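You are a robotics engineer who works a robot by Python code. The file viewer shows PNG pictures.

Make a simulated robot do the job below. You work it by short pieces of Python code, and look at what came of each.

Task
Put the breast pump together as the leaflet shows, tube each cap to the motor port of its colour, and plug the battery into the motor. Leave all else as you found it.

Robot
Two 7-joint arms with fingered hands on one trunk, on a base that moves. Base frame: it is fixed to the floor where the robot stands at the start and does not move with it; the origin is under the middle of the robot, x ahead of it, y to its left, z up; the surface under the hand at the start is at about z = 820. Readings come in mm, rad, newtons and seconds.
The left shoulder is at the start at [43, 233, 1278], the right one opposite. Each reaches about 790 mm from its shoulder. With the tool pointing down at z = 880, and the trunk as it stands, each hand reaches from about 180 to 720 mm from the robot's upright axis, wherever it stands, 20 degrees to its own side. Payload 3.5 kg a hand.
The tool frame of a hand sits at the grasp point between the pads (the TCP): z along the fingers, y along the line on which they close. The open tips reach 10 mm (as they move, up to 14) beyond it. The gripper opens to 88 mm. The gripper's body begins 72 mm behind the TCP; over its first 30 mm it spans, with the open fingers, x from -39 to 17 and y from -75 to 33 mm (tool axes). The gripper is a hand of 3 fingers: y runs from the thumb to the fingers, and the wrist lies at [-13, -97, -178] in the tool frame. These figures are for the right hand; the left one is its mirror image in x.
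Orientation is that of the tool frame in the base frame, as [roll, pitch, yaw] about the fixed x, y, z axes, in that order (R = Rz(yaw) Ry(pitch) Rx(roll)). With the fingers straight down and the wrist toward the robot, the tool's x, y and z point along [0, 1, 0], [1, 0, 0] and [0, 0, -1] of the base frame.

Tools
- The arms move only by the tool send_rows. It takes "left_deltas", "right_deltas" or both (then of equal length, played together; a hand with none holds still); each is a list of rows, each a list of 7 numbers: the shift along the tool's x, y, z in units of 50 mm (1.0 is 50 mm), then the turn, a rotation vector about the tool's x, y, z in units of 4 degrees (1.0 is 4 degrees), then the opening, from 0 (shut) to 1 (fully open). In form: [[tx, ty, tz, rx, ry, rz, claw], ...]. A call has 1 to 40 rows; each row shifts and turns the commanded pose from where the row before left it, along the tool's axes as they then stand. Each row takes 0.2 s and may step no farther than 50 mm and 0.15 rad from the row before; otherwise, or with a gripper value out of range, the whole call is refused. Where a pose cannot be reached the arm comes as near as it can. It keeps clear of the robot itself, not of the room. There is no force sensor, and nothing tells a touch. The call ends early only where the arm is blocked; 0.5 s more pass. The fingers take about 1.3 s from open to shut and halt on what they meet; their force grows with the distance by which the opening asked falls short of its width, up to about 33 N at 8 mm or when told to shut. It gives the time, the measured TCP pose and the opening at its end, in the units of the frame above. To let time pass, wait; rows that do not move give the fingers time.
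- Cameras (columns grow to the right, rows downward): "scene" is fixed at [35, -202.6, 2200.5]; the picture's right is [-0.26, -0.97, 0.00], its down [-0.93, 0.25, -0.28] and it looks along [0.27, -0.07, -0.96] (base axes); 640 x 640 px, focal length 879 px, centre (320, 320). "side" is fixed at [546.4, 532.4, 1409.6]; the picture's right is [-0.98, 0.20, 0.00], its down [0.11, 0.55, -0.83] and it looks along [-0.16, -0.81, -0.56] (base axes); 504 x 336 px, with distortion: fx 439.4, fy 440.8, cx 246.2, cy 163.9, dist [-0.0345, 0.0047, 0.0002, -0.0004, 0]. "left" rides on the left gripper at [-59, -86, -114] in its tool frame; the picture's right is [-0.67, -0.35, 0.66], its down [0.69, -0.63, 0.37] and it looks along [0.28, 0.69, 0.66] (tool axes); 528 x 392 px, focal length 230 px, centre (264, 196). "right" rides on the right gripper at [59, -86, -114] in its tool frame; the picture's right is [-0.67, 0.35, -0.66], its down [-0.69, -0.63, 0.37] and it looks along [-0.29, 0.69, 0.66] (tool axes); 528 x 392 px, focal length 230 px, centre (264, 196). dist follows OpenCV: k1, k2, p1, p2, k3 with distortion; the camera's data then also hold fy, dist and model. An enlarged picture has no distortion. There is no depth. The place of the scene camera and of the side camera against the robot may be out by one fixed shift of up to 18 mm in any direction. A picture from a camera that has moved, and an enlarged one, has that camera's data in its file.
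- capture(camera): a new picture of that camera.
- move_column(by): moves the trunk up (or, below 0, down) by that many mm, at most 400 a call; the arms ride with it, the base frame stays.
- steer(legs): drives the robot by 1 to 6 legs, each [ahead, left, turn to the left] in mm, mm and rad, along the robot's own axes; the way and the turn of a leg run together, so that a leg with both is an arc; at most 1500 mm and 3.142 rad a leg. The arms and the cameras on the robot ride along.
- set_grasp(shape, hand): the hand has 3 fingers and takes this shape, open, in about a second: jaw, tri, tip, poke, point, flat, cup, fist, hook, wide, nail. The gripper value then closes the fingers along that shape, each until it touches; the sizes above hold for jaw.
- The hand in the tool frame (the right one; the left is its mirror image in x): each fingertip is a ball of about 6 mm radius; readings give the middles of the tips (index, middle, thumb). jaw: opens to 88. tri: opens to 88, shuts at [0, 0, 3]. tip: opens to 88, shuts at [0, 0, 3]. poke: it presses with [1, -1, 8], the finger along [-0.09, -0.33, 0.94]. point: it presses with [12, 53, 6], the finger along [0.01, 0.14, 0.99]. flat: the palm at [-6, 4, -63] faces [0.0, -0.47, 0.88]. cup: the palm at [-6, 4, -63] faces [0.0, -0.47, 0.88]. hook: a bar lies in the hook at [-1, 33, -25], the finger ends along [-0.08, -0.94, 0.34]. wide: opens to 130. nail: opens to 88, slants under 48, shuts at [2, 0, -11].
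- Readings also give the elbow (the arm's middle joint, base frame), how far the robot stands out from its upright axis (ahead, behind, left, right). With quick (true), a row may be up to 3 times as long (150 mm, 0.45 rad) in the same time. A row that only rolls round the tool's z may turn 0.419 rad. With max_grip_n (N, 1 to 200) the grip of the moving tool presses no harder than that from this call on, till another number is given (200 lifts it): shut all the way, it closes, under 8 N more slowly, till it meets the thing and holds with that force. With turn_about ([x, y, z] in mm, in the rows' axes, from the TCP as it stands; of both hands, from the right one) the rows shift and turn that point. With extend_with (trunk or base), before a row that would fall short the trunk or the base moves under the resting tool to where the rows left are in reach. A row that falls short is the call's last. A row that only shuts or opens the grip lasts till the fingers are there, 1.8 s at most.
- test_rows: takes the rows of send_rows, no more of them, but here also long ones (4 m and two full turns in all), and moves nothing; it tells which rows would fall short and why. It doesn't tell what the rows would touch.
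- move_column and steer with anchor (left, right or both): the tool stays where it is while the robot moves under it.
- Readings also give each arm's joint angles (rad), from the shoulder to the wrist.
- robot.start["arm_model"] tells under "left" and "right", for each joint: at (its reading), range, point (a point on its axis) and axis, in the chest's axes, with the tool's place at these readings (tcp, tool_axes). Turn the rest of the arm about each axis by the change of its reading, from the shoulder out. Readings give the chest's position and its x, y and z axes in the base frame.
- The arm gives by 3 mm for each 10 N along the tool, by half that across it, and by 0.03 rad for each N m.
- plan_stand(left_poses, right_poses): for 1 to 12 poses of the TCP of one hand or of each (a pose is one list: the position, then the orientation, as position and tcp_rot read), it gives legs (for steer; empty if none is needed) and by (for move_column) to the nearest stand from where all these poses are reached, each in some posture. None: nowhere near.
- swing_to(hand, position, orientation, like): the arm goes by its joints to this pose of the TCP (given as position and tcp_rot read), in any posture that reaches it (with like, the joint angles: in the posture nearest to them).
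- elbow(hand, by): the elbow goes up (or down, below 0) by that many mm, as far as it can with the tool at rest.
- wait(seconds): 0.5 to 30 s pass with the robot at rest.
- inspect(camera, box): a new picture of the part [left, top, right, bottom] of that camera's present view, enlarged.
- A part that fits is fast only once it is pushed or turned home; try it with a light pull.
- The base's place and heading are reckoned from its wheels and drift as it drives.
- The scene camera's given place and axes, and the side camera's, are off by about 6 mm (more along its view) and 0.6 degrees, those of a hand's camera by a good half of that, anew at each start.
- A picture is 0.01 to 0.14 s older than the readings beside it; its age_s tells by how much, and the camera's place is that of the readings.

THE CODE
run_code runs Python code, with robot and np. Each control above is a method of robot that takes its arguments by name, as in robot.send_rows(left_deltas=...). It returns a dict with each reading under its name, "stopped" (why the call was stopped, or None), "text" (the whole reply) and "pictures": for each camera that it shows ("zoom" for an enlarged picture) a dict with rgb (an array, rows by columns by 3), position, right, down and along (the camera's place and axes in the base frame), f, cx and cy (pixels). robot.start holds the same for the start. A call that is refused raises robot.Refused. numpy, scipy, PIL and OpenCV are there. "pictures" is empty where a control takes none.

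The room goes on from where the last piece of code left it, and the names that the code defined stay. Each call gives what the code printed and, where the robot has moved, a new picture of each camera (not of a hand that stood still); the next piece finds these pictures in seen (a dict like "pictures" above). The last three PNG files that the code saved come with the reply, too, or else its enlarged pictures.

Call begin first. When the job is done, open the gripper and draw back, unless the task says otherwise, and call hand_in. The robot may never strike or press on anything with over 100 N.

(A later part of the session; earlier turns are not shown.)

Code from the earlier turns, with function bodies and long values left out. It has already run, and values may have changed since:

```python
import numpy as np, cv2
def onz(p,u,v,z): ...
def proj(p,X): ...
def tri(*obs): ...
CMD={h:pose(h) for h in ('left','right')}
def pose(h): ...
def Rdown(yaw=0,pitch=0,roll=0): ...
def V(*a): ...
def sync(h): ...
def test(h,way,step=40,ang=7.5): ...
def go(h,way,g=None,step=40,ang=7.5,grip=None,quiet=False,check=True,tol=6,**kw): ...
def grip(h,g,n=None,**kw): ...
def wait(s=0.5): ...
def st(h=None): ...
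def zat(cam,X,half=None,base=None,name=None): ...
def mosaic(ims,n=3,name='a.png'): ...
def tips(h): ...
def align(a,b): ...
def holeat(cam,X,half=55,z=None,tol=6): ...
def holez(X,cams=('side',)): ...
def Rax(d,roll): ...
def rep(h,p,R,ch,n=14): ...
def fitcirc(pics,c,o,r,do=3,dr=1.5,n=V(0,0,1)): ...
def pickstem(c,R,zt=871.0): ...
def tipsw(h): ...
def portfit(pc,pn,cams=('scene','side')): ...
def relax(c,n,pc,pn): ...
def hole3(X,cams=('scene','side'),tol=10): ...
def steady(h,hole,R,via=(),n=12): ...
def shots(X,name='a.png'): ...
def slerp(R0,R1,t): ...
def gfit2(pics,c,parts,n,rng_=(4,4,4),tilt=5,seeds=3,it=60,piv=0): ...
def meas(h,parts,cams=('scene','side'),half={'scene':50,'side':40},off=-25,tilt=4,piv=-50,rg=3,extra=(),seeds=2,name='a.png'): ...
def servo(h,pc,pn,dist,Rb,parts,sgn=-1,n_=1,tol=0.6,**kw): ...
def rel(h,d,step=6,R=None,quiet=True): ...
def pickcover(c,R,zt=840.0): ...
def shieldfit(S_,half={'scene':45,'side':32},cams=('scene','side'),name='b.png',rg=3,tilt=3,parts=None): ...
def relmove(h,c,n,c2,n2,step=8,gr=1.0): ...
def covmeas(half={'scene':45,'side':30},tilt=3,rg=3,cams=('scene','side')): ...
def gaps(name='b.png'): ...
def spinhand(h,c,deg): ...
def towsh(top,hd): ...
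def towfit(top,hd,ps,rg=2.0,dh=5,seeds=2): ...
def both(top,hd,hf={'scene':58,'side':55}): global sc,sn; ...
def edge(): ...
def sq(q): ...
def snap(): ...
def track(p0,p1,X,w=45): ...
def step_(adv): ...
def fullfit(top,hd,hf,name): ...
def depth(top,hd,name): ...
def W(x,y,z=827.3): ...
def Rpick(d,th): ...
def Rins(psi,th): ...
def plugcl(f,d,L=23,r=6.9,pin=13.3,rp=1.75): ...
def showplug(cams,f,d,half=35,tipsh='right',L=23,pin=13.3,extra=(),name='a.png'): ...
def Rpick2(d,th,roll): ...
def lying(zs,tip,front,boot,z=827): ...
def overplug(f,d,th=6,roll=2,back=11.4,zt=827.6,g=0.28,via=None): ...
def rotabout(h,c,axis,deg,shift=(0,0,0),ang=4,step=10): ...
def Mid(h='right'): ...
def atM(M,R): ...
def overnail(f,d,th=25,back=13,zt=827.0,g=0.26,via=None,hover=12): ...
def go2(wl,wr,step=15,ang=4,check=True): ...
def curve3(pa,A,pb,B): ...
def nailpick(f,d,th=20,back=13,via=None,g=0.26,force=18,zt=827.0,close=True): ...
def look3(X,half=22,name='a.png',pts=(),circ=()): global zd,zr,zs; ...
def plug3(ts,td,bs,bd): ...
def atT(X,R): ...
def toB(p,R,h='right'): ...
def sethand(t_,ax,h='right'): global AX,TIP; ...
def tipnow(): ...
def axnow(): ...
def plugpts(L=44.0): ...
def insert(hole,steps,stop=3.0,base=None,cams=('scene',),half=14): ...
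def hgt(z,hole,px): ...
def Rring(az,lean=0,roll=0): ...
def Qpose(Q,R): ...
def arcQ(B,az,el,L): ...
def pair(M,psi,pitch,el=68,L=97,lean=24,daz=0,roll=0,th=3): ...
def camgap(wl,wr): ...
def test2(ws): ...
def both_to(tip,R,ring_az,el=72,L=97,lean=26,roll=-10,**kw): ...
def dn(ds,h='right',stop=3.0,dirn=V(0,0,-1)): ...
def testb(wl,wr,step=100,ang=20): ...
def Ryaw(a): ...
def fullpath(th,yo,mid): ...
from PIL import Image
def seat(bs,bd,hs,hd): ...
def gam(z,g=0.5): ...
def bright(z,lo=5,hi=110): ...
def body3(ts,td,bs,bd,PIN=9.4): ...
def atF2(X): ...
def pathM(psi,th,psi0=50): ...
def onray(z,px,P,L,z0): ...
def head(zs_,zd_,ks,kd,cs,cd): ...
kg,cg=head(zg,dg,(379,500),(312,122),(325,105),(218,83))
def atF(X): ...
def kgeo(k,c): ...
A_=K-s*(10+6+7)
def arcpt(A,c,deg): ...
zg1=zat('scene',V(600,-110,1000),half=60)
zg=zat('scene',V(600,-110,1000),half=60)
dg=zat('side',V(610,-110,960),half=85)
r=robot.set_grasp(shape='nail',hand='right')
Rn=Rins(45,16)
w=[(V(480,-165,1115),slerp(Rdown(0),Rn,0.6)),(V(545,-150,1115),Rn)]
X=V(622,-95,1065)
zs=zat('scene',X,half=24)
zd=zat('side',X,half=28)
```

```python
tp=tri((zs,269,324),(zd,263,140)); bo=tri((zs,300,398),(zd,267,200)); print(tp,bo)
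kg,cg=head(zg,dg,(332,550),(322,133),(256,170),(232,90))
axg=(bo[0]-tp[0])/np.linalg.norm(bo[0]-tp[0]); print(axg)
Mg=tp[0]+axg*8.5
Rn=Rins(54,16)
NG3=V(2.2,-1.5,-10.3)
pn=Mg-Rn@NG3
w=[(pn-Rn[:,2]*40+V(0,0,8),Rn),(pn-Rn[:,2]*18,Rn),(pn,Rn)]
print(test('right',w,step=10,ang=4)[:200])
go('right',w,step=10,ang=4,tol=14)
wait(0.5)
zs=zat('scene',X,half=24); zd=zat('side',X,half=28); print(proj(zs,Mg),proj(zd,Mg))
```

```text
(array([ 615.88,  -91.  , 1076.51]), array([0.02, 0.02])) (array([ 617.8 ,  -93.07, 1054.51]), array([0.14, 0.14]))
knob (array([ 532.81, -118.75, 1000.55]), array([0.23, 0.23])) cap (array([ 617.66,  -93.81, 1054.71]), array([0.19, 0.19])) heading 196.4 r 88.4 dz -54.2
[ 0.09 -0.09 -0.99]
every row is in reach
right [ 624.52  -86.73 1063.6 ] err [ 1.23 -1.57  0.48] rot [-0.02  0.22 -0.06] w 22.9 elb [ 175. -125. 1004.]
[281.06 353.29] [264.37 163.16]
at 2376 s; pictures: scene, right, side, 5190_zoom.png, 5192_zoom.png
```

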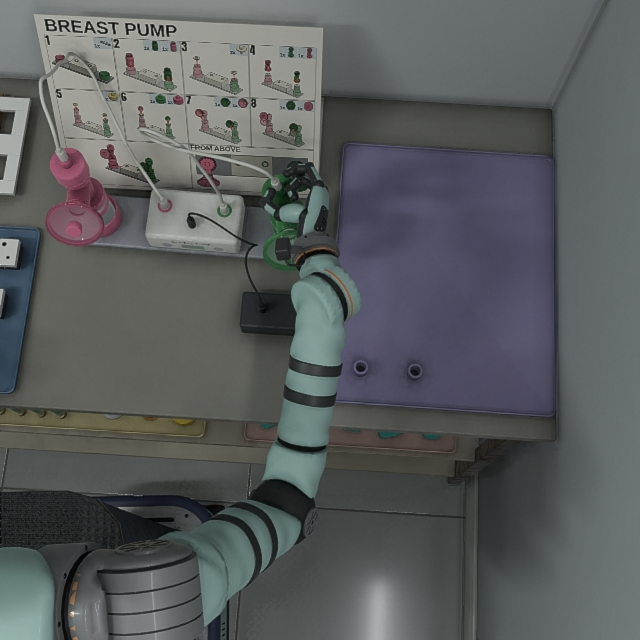

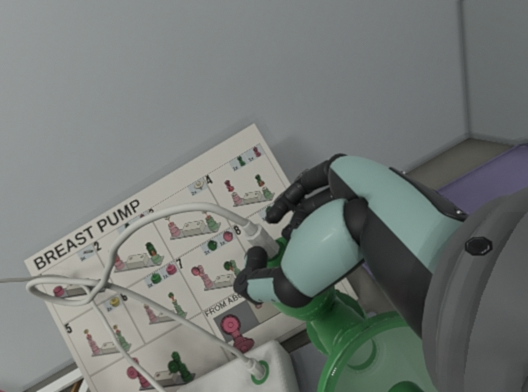

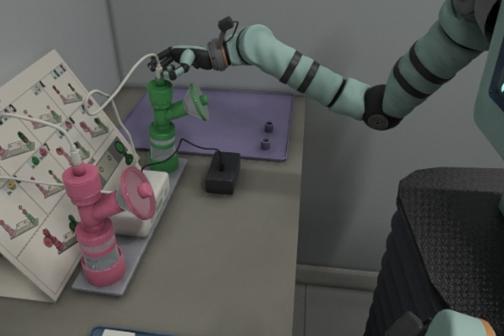

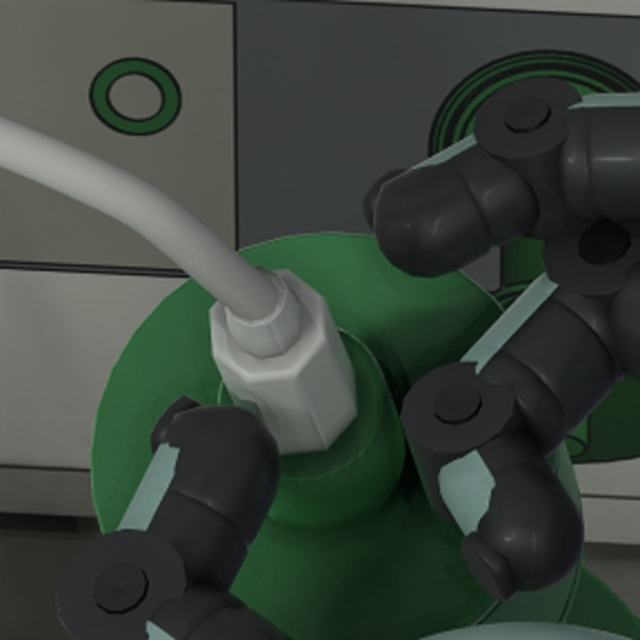

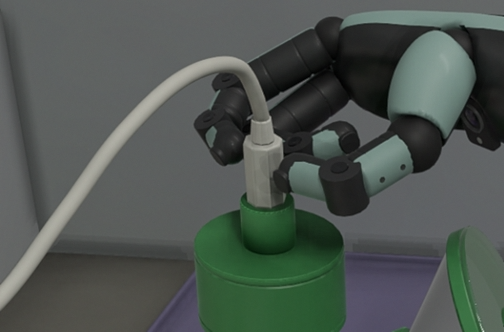

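```python
dv=onz(zs,290,343,Mg[2])-onz(zs,326,340.5,Mg[2]); print(dv)
pc,Rc=CMD['right']
go('right',[(pc+dv,Rc)],step=2,tol=12)
grip('right',0,n=5); grip('right',0,n=12)
z0=zat('scene',X,half=24)
T_=tips('right'); tm=(T_[0]+T_[2])/2
pc,Rc=CMD['right']; Mc=pc+Rc@tm
Mt=V(635.8,-109.5,Mg[2]-1.0)
Qa=align(axg,V(0,0,-1))
Rt=Ryaw(-16)@Qa@Rc
print(Mt-Mg,Rt)
w=[atM(Mc+(Mt-Mg)*s_,slerp(Rc,Rt,s_)) for s_ in (0.33,0.66,1.0)]
go('right',w,step=2.5,ang=1.5,tol=12)
wait(0.5)
zg=zat('scene',V(600,-110,1000),half=60); dg=zat('side',V(610,-110,960),half=85)
X2=V(635,-109,1065)
zs=zat('scene',X2,half=24); zd=zat('side',X2,half=28)
mosaic([z0['rgb'],zs['rgb'],zg['rgb']],n=3,name='a.png'); mosaic([zd['rgb'],dg['rgb']],n=2,name='b.png')
```

```text
[-0.54  3.72  0.  ]
right [ 621.98  -84.67 1062.7 ] err [-0.77 -3.23 -0.42] rot [-0.07  0.14 -0.16] w 22.9 elb [ 176. -131. 1004.]
right [ 622.17  -84.6  1062.2 ] err [-0.58 -3.16 -0.92] rot [0.02 0.08 0.07] w 8.9 elb [ 176. -131. 1004.]
right [ 621.87  -82.26 1061.1 ] err [-0.88 -0.82 -2.02] rot [ 0.15  0.16 -0.06] w 7.4 elb [ 176. -131. 1004.]
[ 19.19 -17.7   -1.  ] [[ 0.27  0.61  0.74]
 [ 0.06 -0.78  0.62]
 [ 0.96 -0.12 -0.25]]
right [ 642.25 -101.33 1060.  ] err [-0.63 -0.8  -2.11] rot [-0.04 -0.14 -0.16] w 6.8 elb [191. -72. 991.]
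at 2384 s; pictures: scene, right, side, a.png, b.png
```

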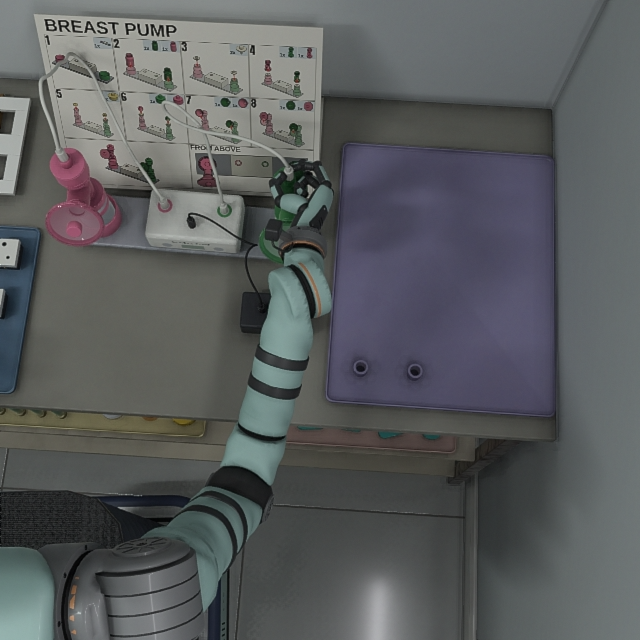

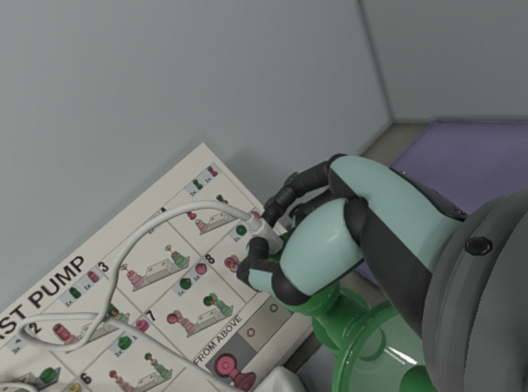

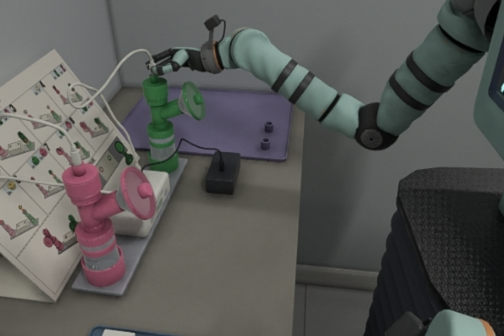

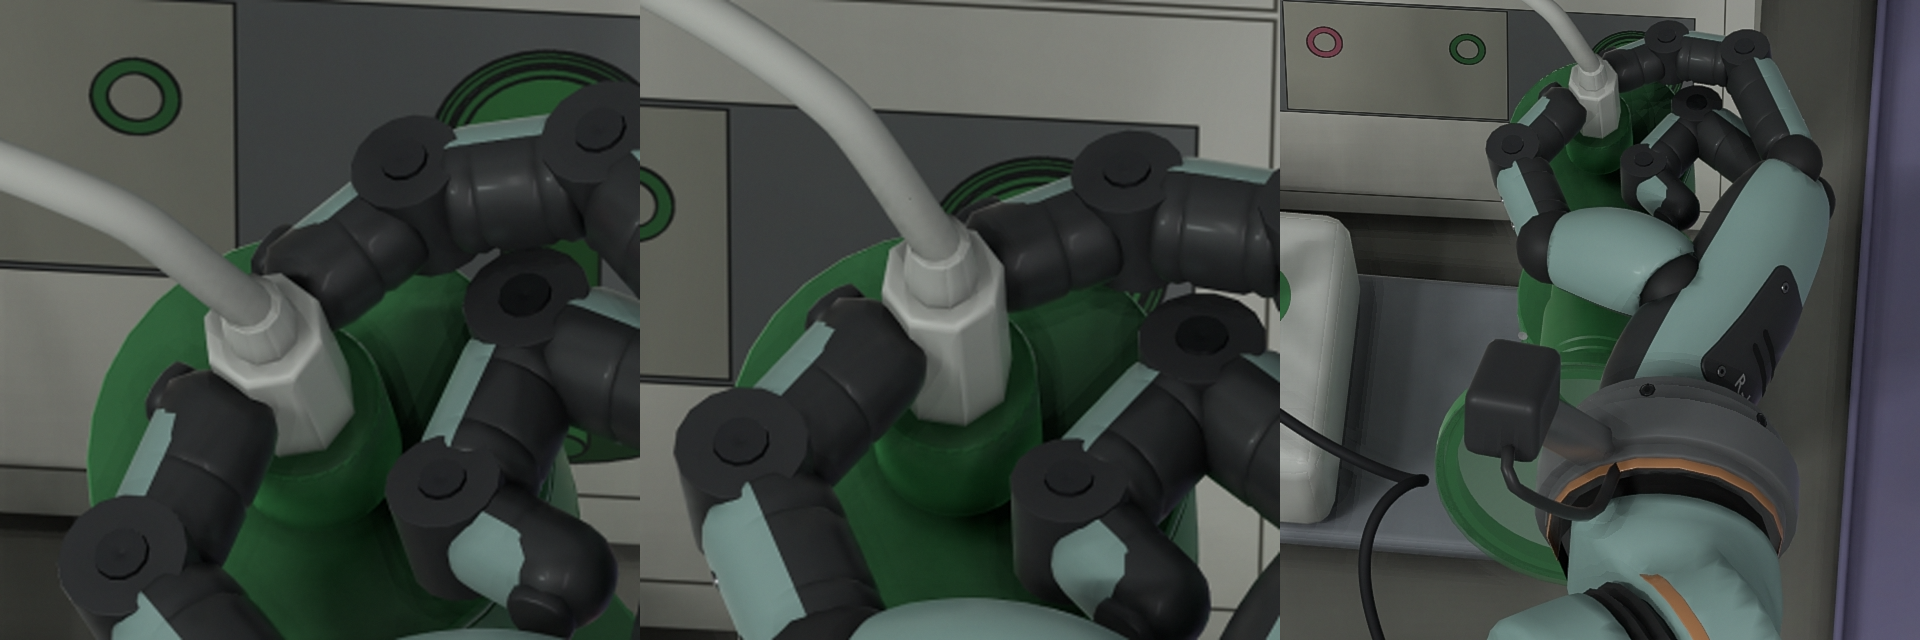

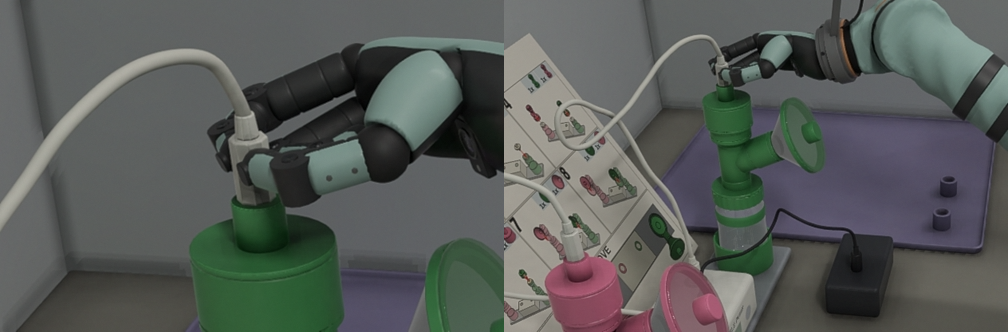

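```python
B0=(CMD['right'][0].copy(),CMD['right'][1].copy()); P0=pose('right')[0].copy()
dn([3,5.5,1.5],stop=8)
grip('right',0.3)
pc,Rc=CMD['right']
go('right',[(pc-Rc[:,2]*25+V(0,0,8),Rc),(pc-Rc[:,2]*70+V(-20,-10,45),Rc),(V(470,-190,1130),Rc)],step=12,tol=14)
wait(2.0)
zg=zat('scene',V(600,-110,1000),half=60); dg=zat('side',V(590,-115,1020),half=45)
Image.fromarray(zg['rgb']).save('a.png'); Image.fromarray(dg['rgb']).save('b.png')
```

```text
cmd 3.0 got 0.8 lag 2.2 lat [-0.22  0.03  0.  ]
cmd 5.5 got 2.1 lag 3.4 lat [0.13 1.43 0.  ]
cmd 1.5 got -0.4 lag 1.9 lat [ 2.1  -2.01  0.  ]
right [ 644.25 -103.06 1060.3 ] err [ 1.37 -2.53 -0.31] rot [ 0.07 -0.11 -0.23] w 26.8 elb [189. -71. 991.]
right [ 468.91 -191.96 1127.6 ] err [-1.09 -1.96 -2.4 ] rot [ 0.07 -0.11 -0.23] w 26.8 elb [  69. -149.  985.]
at 2393 s; pictures: scene, right, side, a.png, b.png
```

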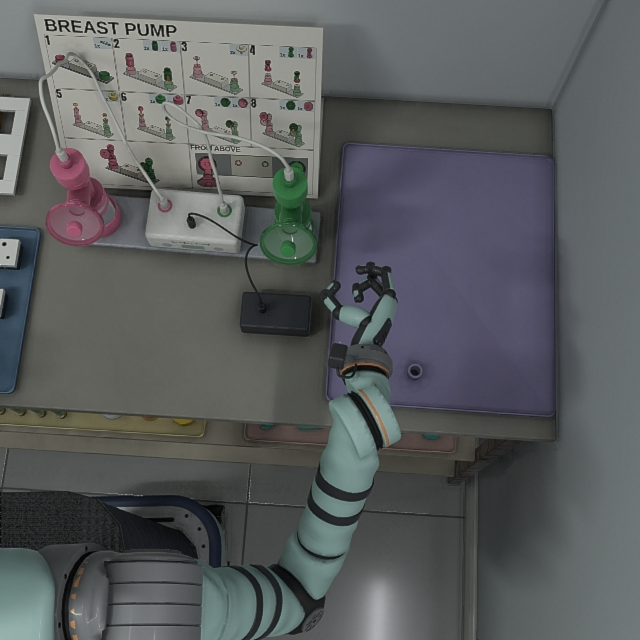

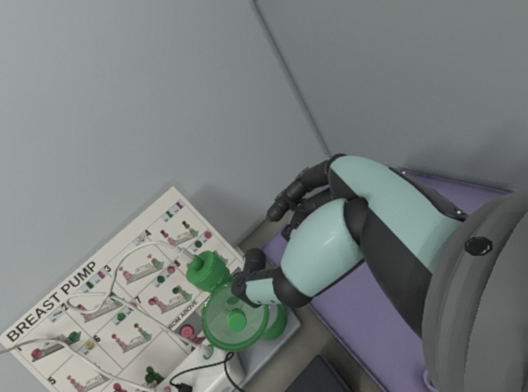

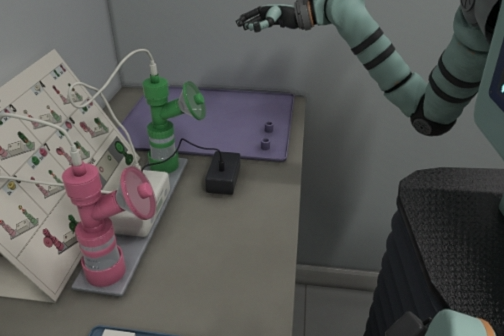

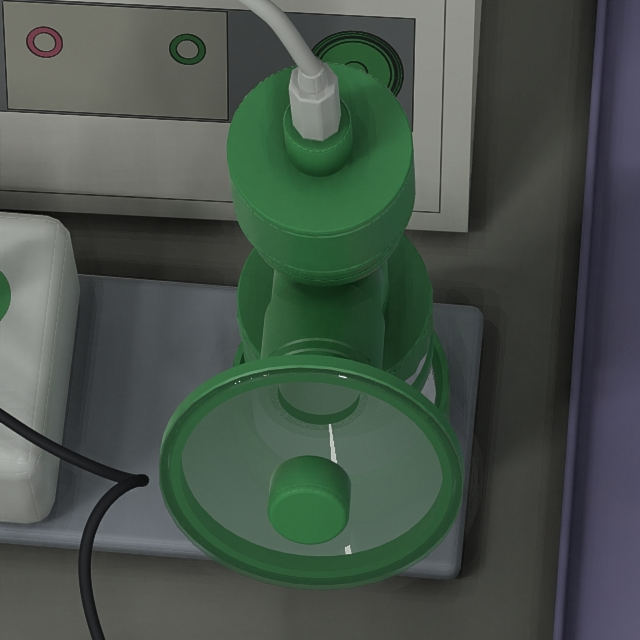

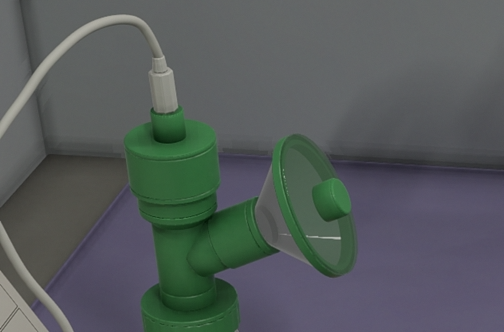

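```python
kg,cg=head(zg,dg,(308,515),(339,198),(317,119),(167,112))
X=V(644,211,1065)
zs=zat('scene',X,half=24); zd=zat('side',X,half=28)
zp=zat('scene',V(600,210,1000),half=60); dp=zat('side',V(595,210,1020),half=50)
mosaic([zs['rgb'],zp['rgb']],n=2,name='a.png'); mosaic([zd['rgb'],dp['rgb']],n=2,name='b.png')
```

```text
knob (array([ 540.96, -111.81, 1005.5 ]), array([0.18, 0.18])) cap (array([ 634.02, -108.61, 1052.55]), array([0.56, 0.56])) heading 182.0 r 93.1 dz -47.1
at 2393 s; pictures: a.png, b.png
```

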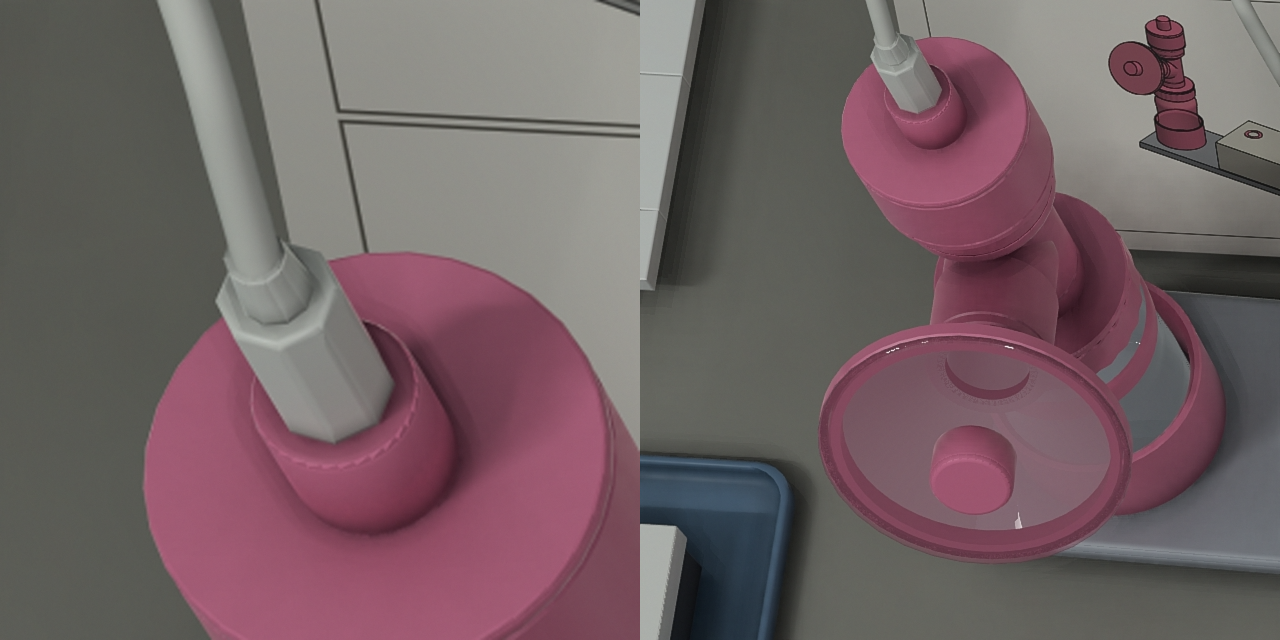

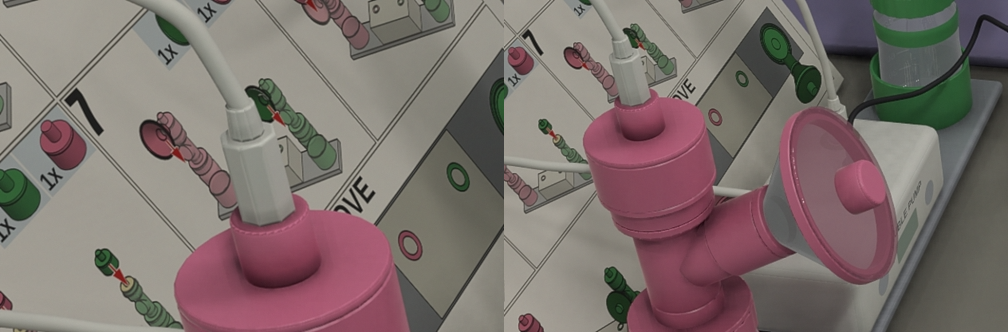

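```python
tp=tri((zs,276,297),(zd,249,135)); bo=tri((zs,336,391),(zd,268,211)); print(tp,bo)
kp,cp=head(zp,dp,(331,485),(370,183),(284,102),(132,103))
axp=(bo[0]-tp[0])/np.linalg.norm(bo[0]-tp[0]); print(axp)
Mg=tp[0]+axp*8.5
Rn=Rins(72,15)
pn=Mg-Rn@NG3
sync('right'); pc,Rc=CMD['right']
w=[(V(500,-20,1135),slerp(Rc,Rn,0.5)),(V(590,110,1110),Rn),(pn-Rn[:,2]*40+V(0,0,8),Rn),(pn-Rn[:,2]*18,Rn),(pn,Rn)]
print(test('right',w,step=15,ang=4)[:200])
go('right',w[:2],step=25,ang=5,tol=14,g=0.26)
go('right',w[2:],step=10,ang=4,tol=14)
wait(0.5); st()
zs=zat('scene',X,half=24); zd=zat('side',X,half=28); print(proj(zs,Mg),proj(zd,Mg),proj(zs,Mg+Rn[:,1]*1.3))
```

```text
(array([ 641.85,  212.91, 1075.07]), array([0., 0.])) (array([ 642.08,  212.7 , 1053.44]), array([0.12, 0.12]))
knob (array([ 548.9 ,  197.41, 1006.69]), array([0.61, 0.61])) cap (array([ 641.9 ,  212.25, 1050.23]), array([1., 1.])) heading 189.1 r 94.2 dz -43.5
[ 0.01 -0.01 -1.  ]
every row is in reach
right [ 589.45  111.5  1111.3 ] err [-0.55  1.5   1.3 ] rot [-0.   -0.01  0.23] w 21.5 elb [203. -69. 995.]
right [ 645.75  221.05 1063.6 ] err [-0.51 -0.24  1.82] rot [-0.   -0.01  0.23] w 21.5 elb [ 249.  -35. 1017.]
left [ 332.19  560.92 1000.1 ] x [-0.18  0.98  0.  ] y [0.98 0.18 0.  ] z [ 0.  0. -1.] w 62.2 J [ 1.59  1.67 -2.12  2.51  0.7  -1.09  2.05] el [  99.  744. 1346.]
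right [ 645.88  220.99 1063.5 ] x [0.08 0.25 0.97] y [ 0.95 -0.31  0.  ] z [ 0.29  0.92 -0.26] w 21.5 J [ 0.58  0.2  -0.22  1.49  0.72 -0.69  1.4 ] el [ 249.  -35. 1017.]
[299.72 333.85] [256.76 165.3 ] [305.27 323.49]
at 2401 s; pictures: scene, right, side, 5238_zoom.png, 5240_zoom.png
```

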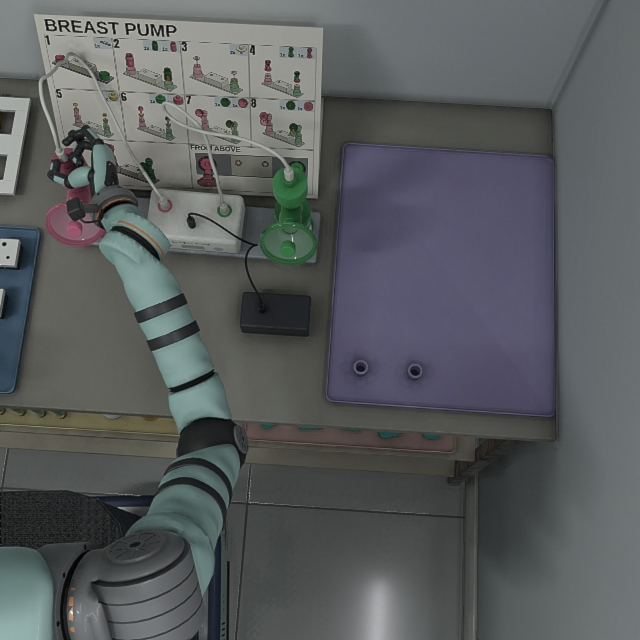

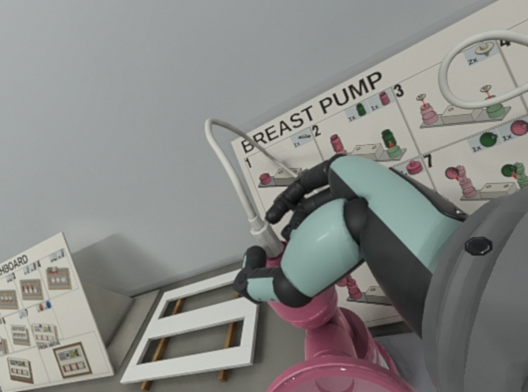

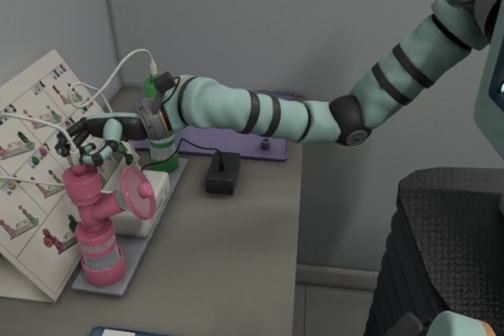

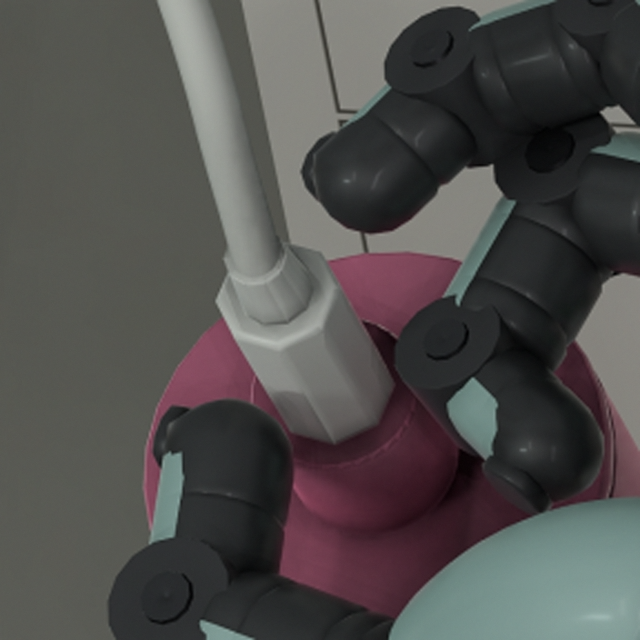

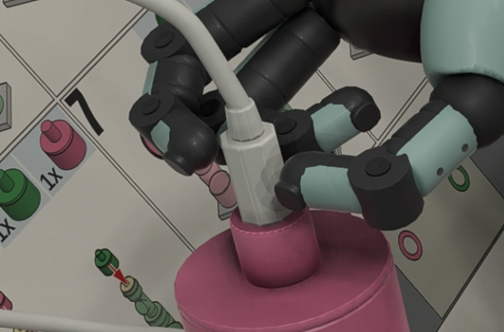

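```python
grip('right',0,n=5); grip('right',0,n=12)
T_=tips('right'); tm=(T_[0]+T_[2])/2
pc,Rc=CMD['right']; Mc=pc+Rc@tm
Rt=Ryaw(-11)@Rc
w=[atM(Mc+V(3,-1.2,-0.5)*s_,slerp(Rc,Rt,s_)) for s_ in (0.5,1.0)]
go('right',w,step=2.5,ang=1.5,tol=12)
B0=(CMD['right'][0].copy(),CMD['right'][1].copy()); P0=pose('right')[0].copy()
dn([3,5.5,1.5],stop=8)
z0=zat('scene',X,half=24)
grip('right',0.3)
pc,Rc=CMD['right']
go('right',[(pc-Rc[:,2]*25+V(0,0,8),Rc),(pc-Rc[:,2]*70+V(-10,-10,45),Rc),(V(520,60,1140),Rc)],step=12,tol=14)
wait(2.0)
zp=zat('scene',V(600,210,1000),half=60); dp=zat('side',V(595,210,1020),half=50)
mosaic([z0['rgb'],zp['rgb']],n=2,name='a.png'); Image.fromarray(dp['rgb']).save('b.png')
```

```text
right [ 646.01  220.92 1063.4 ] err [-0.26 -0.36  1.62] rot [-0.   -0.01  0.23] w 9.7 elb [ 249.  -35. 1017.]
right [ 645.88  220.99 1063.2 ] err [-0.39 -0.3   1.42] rot [0.03 0.08 0.17] w 7.3 elb [ 249.  -35. 1017.]
right [ 648.93  220.16 1060.5 ] err [-2.07  1.21 -0.78] rot [-0.22  0.43  0.09] w 7.2 elb [ 241.  -27. 1016.]
cmd 3.0 got -0.3 lag 3.3 lat [ 1.63 -2.18  0.  ]
cmd 5.5 got 0.6 lag 4.9 lat [ 0.97 -0.93  0.  ]
cmd 1.5 got -0.6 lag 2.1 lat [ 3.03 -1.04  0.  ]
right [ 650.5   219.34 1060.1 ] err [-0.51  0.39  0.32] rot [-0.02  0.31  0.15] w 26.1 elb [ 242.  -31. 1017.]
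right [ 519.14   59.16 1140.2 ] err [-0.86 -0.84  0.2 ] rot [-0.02  0.31  0.15] w 26.1 elb [ 150. -186. 1024.]
at 2416 s; pictures: scene, right, side, a.png, b.png
```

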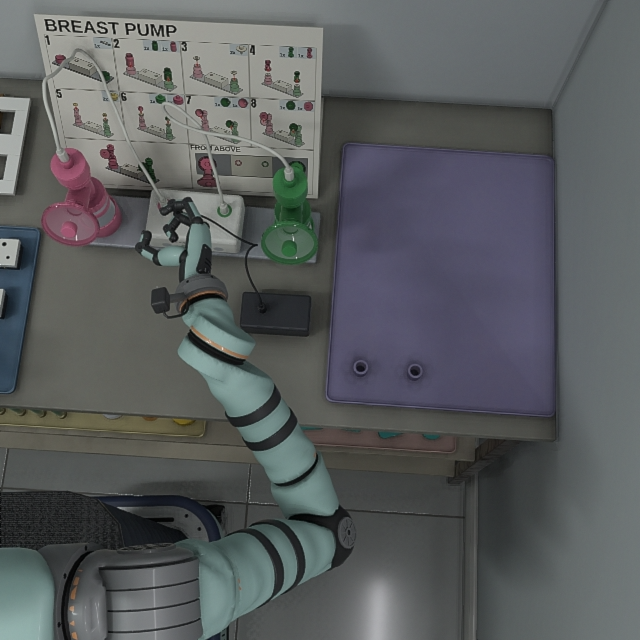

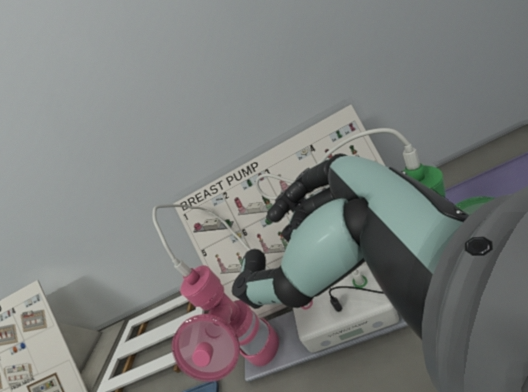

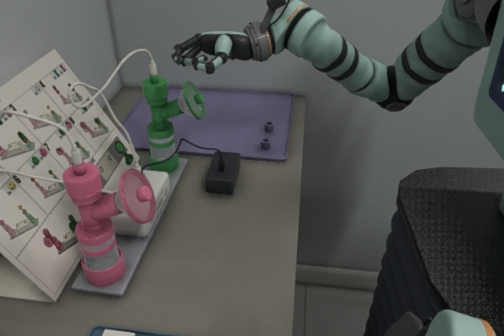

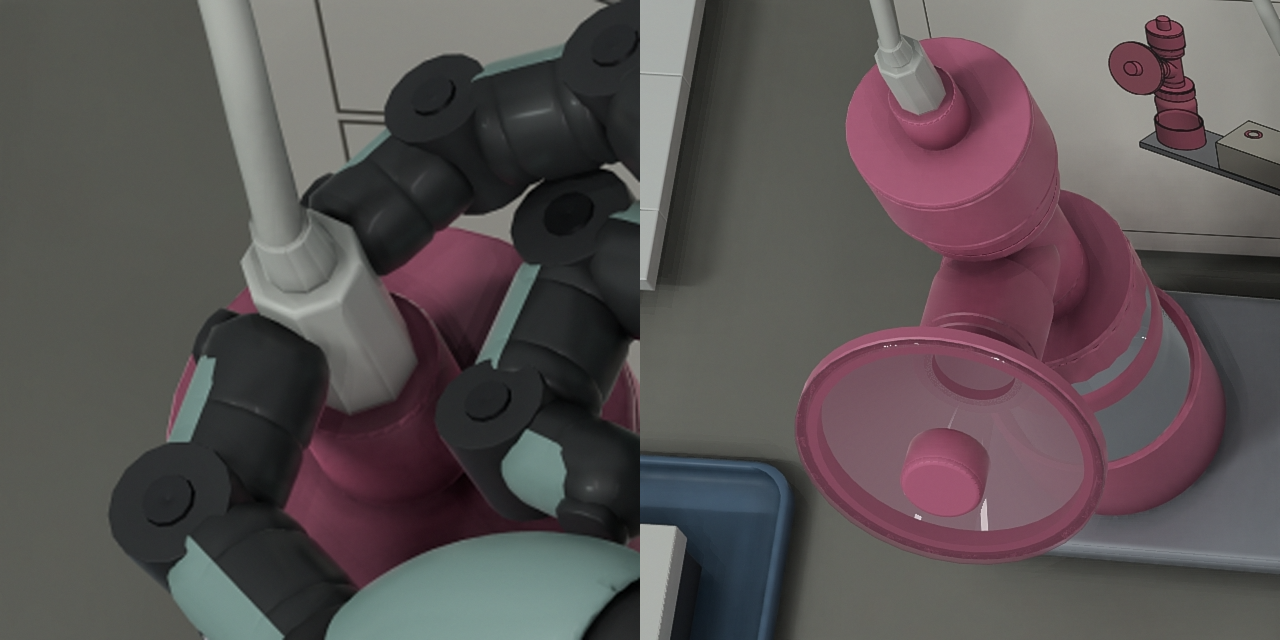

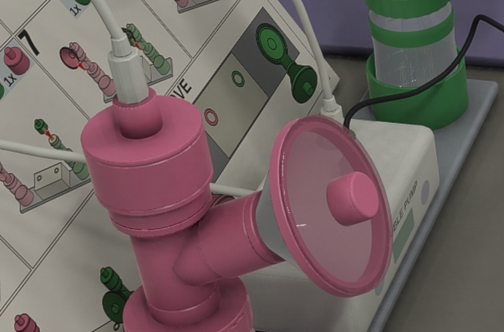

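```python
r=robot.wait(seconds=3)
print(r['text'])
sync('right')
print(CMD)
```

```text
clock: 2419.0
left_position: [498.6, 414.3, 999.4]
left_tcp_rot: [3.138, 0.0, 1.406]
left_width: 62.2
left_shape: nail
left_fingertips: [[0.1, 36.9, -3.2], [6.5, -3.5, -38.9], [0.6, -38.0, -3.1]]
left_joint angles: [1.592, 1.669, -2.119, 2.505, 0.702, -1.086, 2.044]
left_elbow: [341.4, 665.6, 1348.7]
right_position: [507.7, -120.2, 1140.2]
right_tcp_rot: [-3.124, -1.306, 0.708]
right_width: 26.1
right_shape: nail
right_fingertips: [[0.7, 18.3, -10.0], [-6.8, -2.6, -40.7], [0.5, -19.6, -11.7]]
right_joint angles: [0.188, 0.63, -0.056, 2.269, 0.752, -1.04, 1.983]
right_elbow: [77.4, -227.3, 1023.7]
trunk travel left (down, up): [-334.0, 120.0]
robot x, y, heading: [85.8, 197.9, -0.259]
stands out: [518.0, 261.0, 592.0, 487.0]
chest position: [71.4, 205.4, 1258.6]
chest axes: [[0.9667, -0.2527, -0.0413], [0.2529, 0.9675, -0.0003], [0.04, -0.0102, 0.9991]]
{'left': (array([330.78, 558.61, 998.  ]), array([[-0.18,  0.98,  0.01],
       [ 0.98,  0.18,  0.  ],
       [ 0.  ,  0.01, -1.  ]])), 'right': (array([ 519.3 ,   59.32, 1140.2 ]), array([[ 0.13,  0.88,  0.46],
       [ 0.23, -0.48,  0.85],
       [ 0.97, -0.  , -0.26]]))}
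at 2419 s; pictures: scene, side
```

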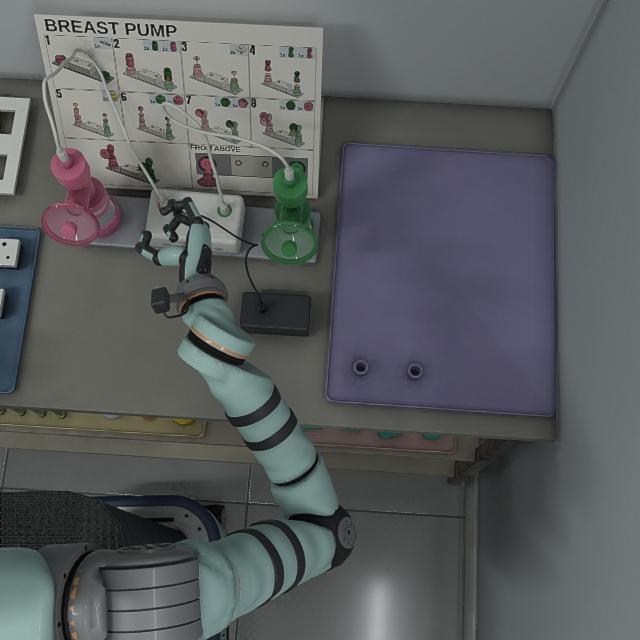

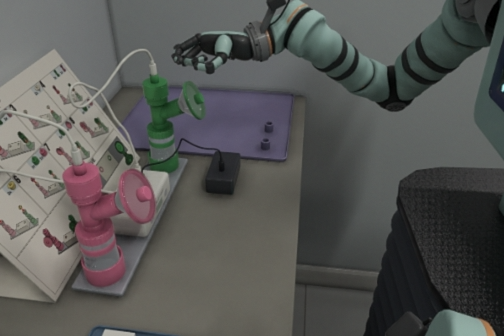

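```python
Pc,Rc=CMD['right']
way=[(V(450,20,1135),Rc),(V(400,-40,1110),slerp(Rc,Rdown(0),0.5)),(V(360,-120,1060),Rdown(0))]
t=test('right',way,step=25,ang=6)
print(t if not isinstance(t,dict) else t.get('text'))
```

```text
every row is in reach
at 2419 s; pictures: scene, side
```

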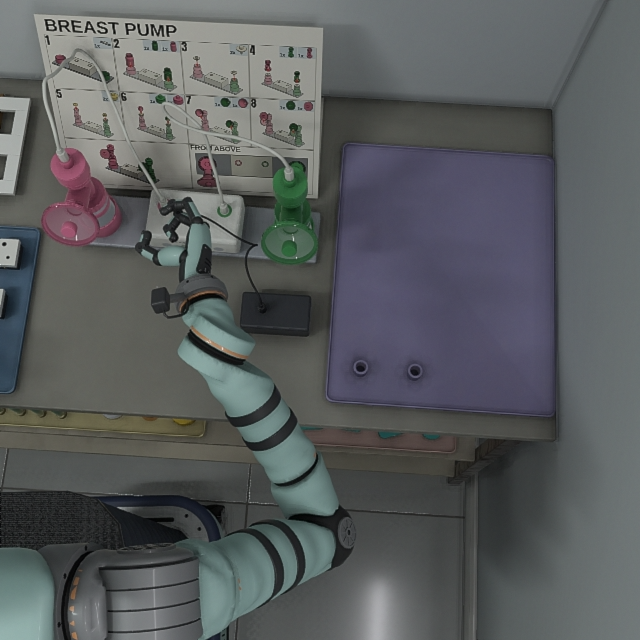

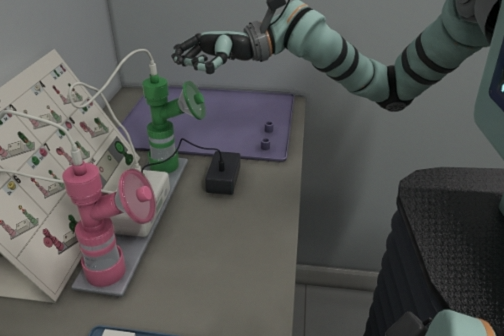

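```python
go('right',way,step=25,ang=6,tol=14)
grip('right',1.0)
grip('left',1.0)
r=robot.wait(seconds=4)
print(r['text'])
```

```text
right [ 359.69 -120.48 1060.7 ] err [-0.31 -0.48  0.7 ] rot [ 0.34 -0.32 -0.09] w 26.1 elb [  43. -321. 1257.]
right [ 360.53 -119.86 1059.4 ] err [ 0.53  0.14 -0.6 ] rot [-0.06 -0.32 -0.09] w 80.3 elb [  47. -319. 1256.]
left [331.08 559.25 999.5 ] err [0.3  0.64 1.5 ] rot [ 0.01 -0.06 -0.  ] w 81.7 elb [  99.  744. 1349.]
clock: 2438.6
left_position: [498.2, 413.9, 999.5]
left_tcp_rot: [3.135, -0.001, 1.406]
left_width: 81.7
left_shape: nail
left_fingertips: [[0.2, 48.4, 1.7], [6.5, -3.5, -38.9], [-0.2, -50.3, 0.7]]
left_joint angles: [1.592, 1.669, -2.117, 2.503, 0.702, -1.084, 2.044]
left_elbow: [341.4, 665.6, 1348.7]
right_position: [297.9, -235.7, 1059.4]
right_tcp_rot: [3.136, 0.001, 1.227]
right_width: 80.3
right_shape: nail
right_fingertips: [[0.5, 49.5, 2.0], [-6.8, -2.6, -40.7], [0.1, -50.2, 1.1]]
right_joint angles: [-0.56, 1.504, 0.468, 2.487, 1.323, -1.288, 1.319]
right_elbow: [-64.0, -318.0, 1256.4]
trunk travel left (down, up): [-334.0, 120.0]
robot x, y, heading: [85.8, 197.9, -0.259]
stands out: [402.0, 261.0, 591.0, 607.0]
chest position: [70.3, 204.6, 1258.7]
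chest axes: [[0.9667, -0.2527, -0.0407], [0.2529, 0.9675, 0.0002], [0.0394, -0.0105, 0.9992]]
at 2439 s; pictures: scene, right, left, side
```

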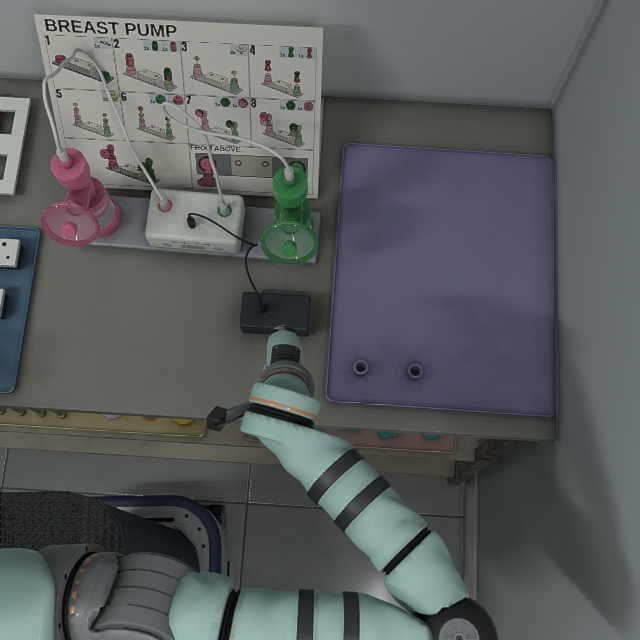

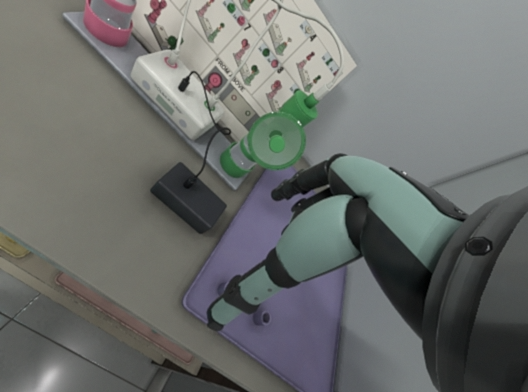

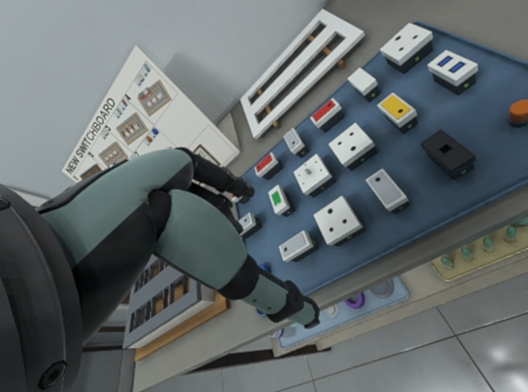

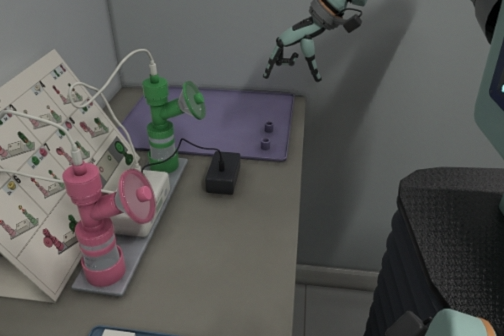

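```python
from PIL import Image
a=robot.inspect(camera='scene',box=[30,10,330,310])['pictures']['zoom']['rgb']
b=robot.inspect(camera='side',box=[30,40,270,300])['pictures']['zoom']['rgb']
c=robot.inspect(camera='scene',box=[130,170,330,370])['pictures']['zoom']['rgb']
for n,x in (('fa',a),('fb',b),('fc',c)):
    im=Image.fromarray(x); print(im.size)
    s=1000/max(im.size)
    im.resize((int(im.size[0]*s),int(im.size[1]*s)),Image.LANCZOS).save(n+'.png')
```

```text
(640, 640)
(504, 332)
(640, 640)
at 2442 s; pictures: fa.png, fb.png, fc.png
```

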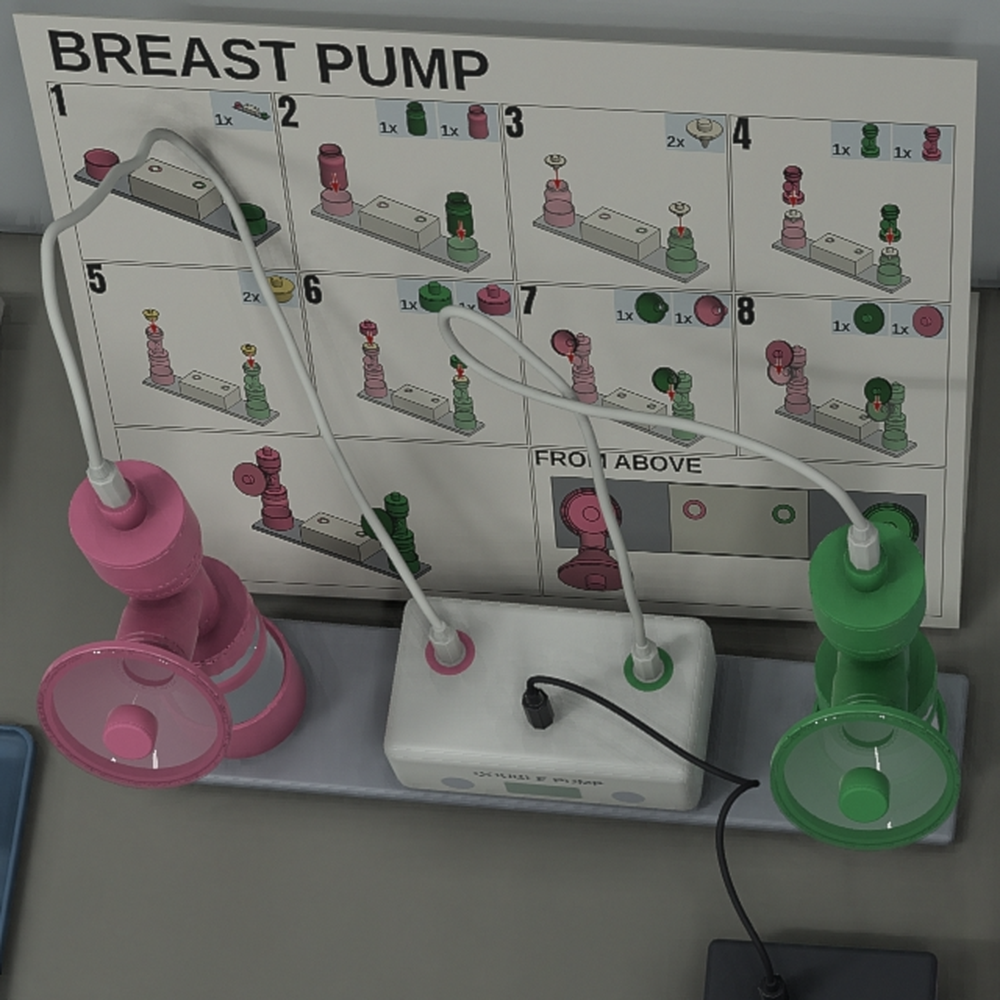

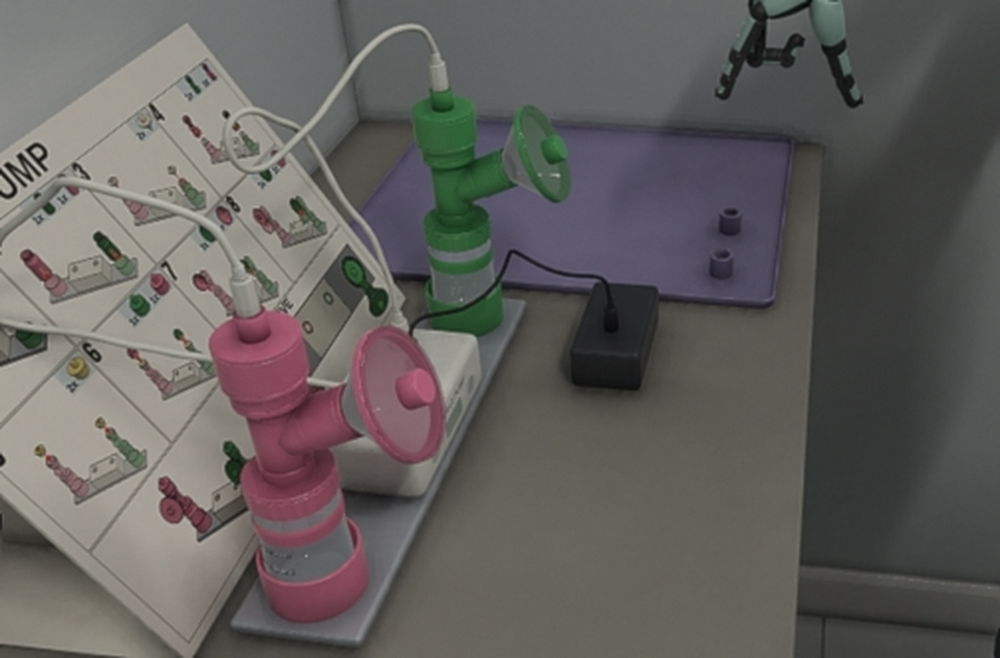

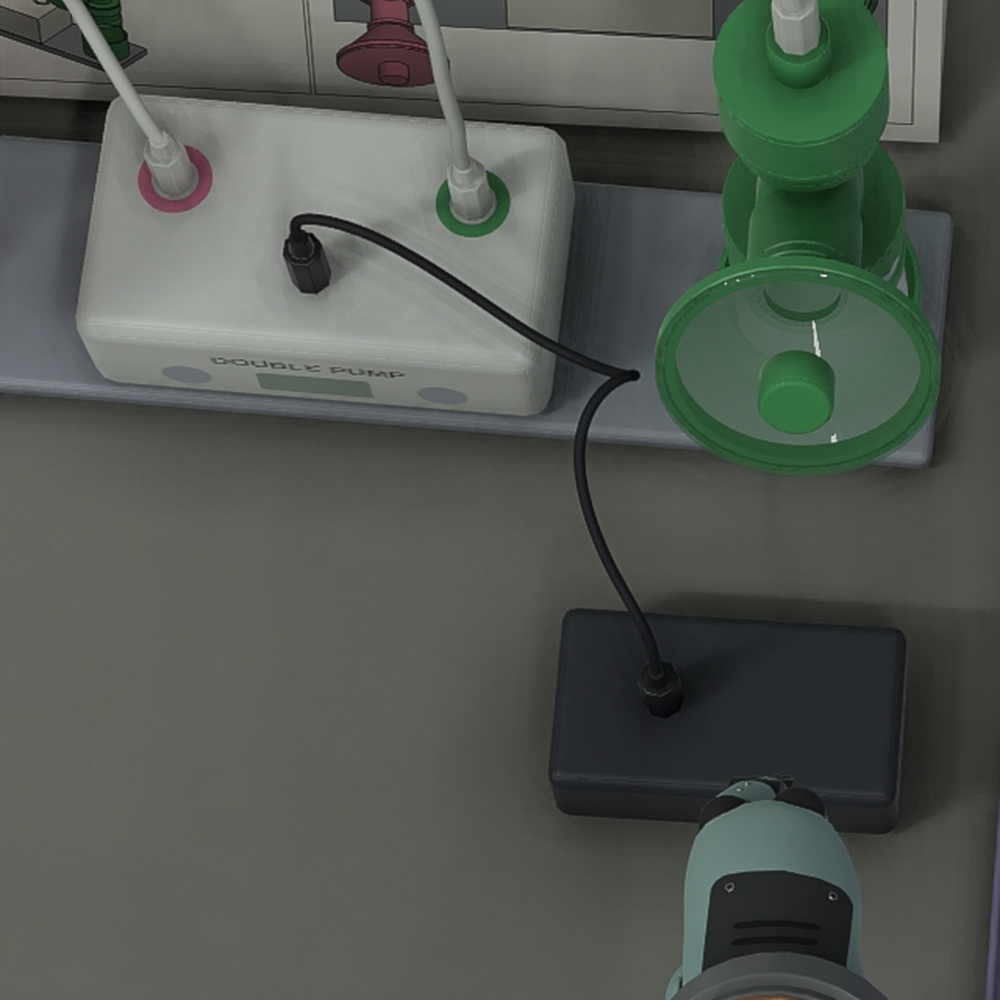

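Request:
hand_in()

```text
Handed in.
```

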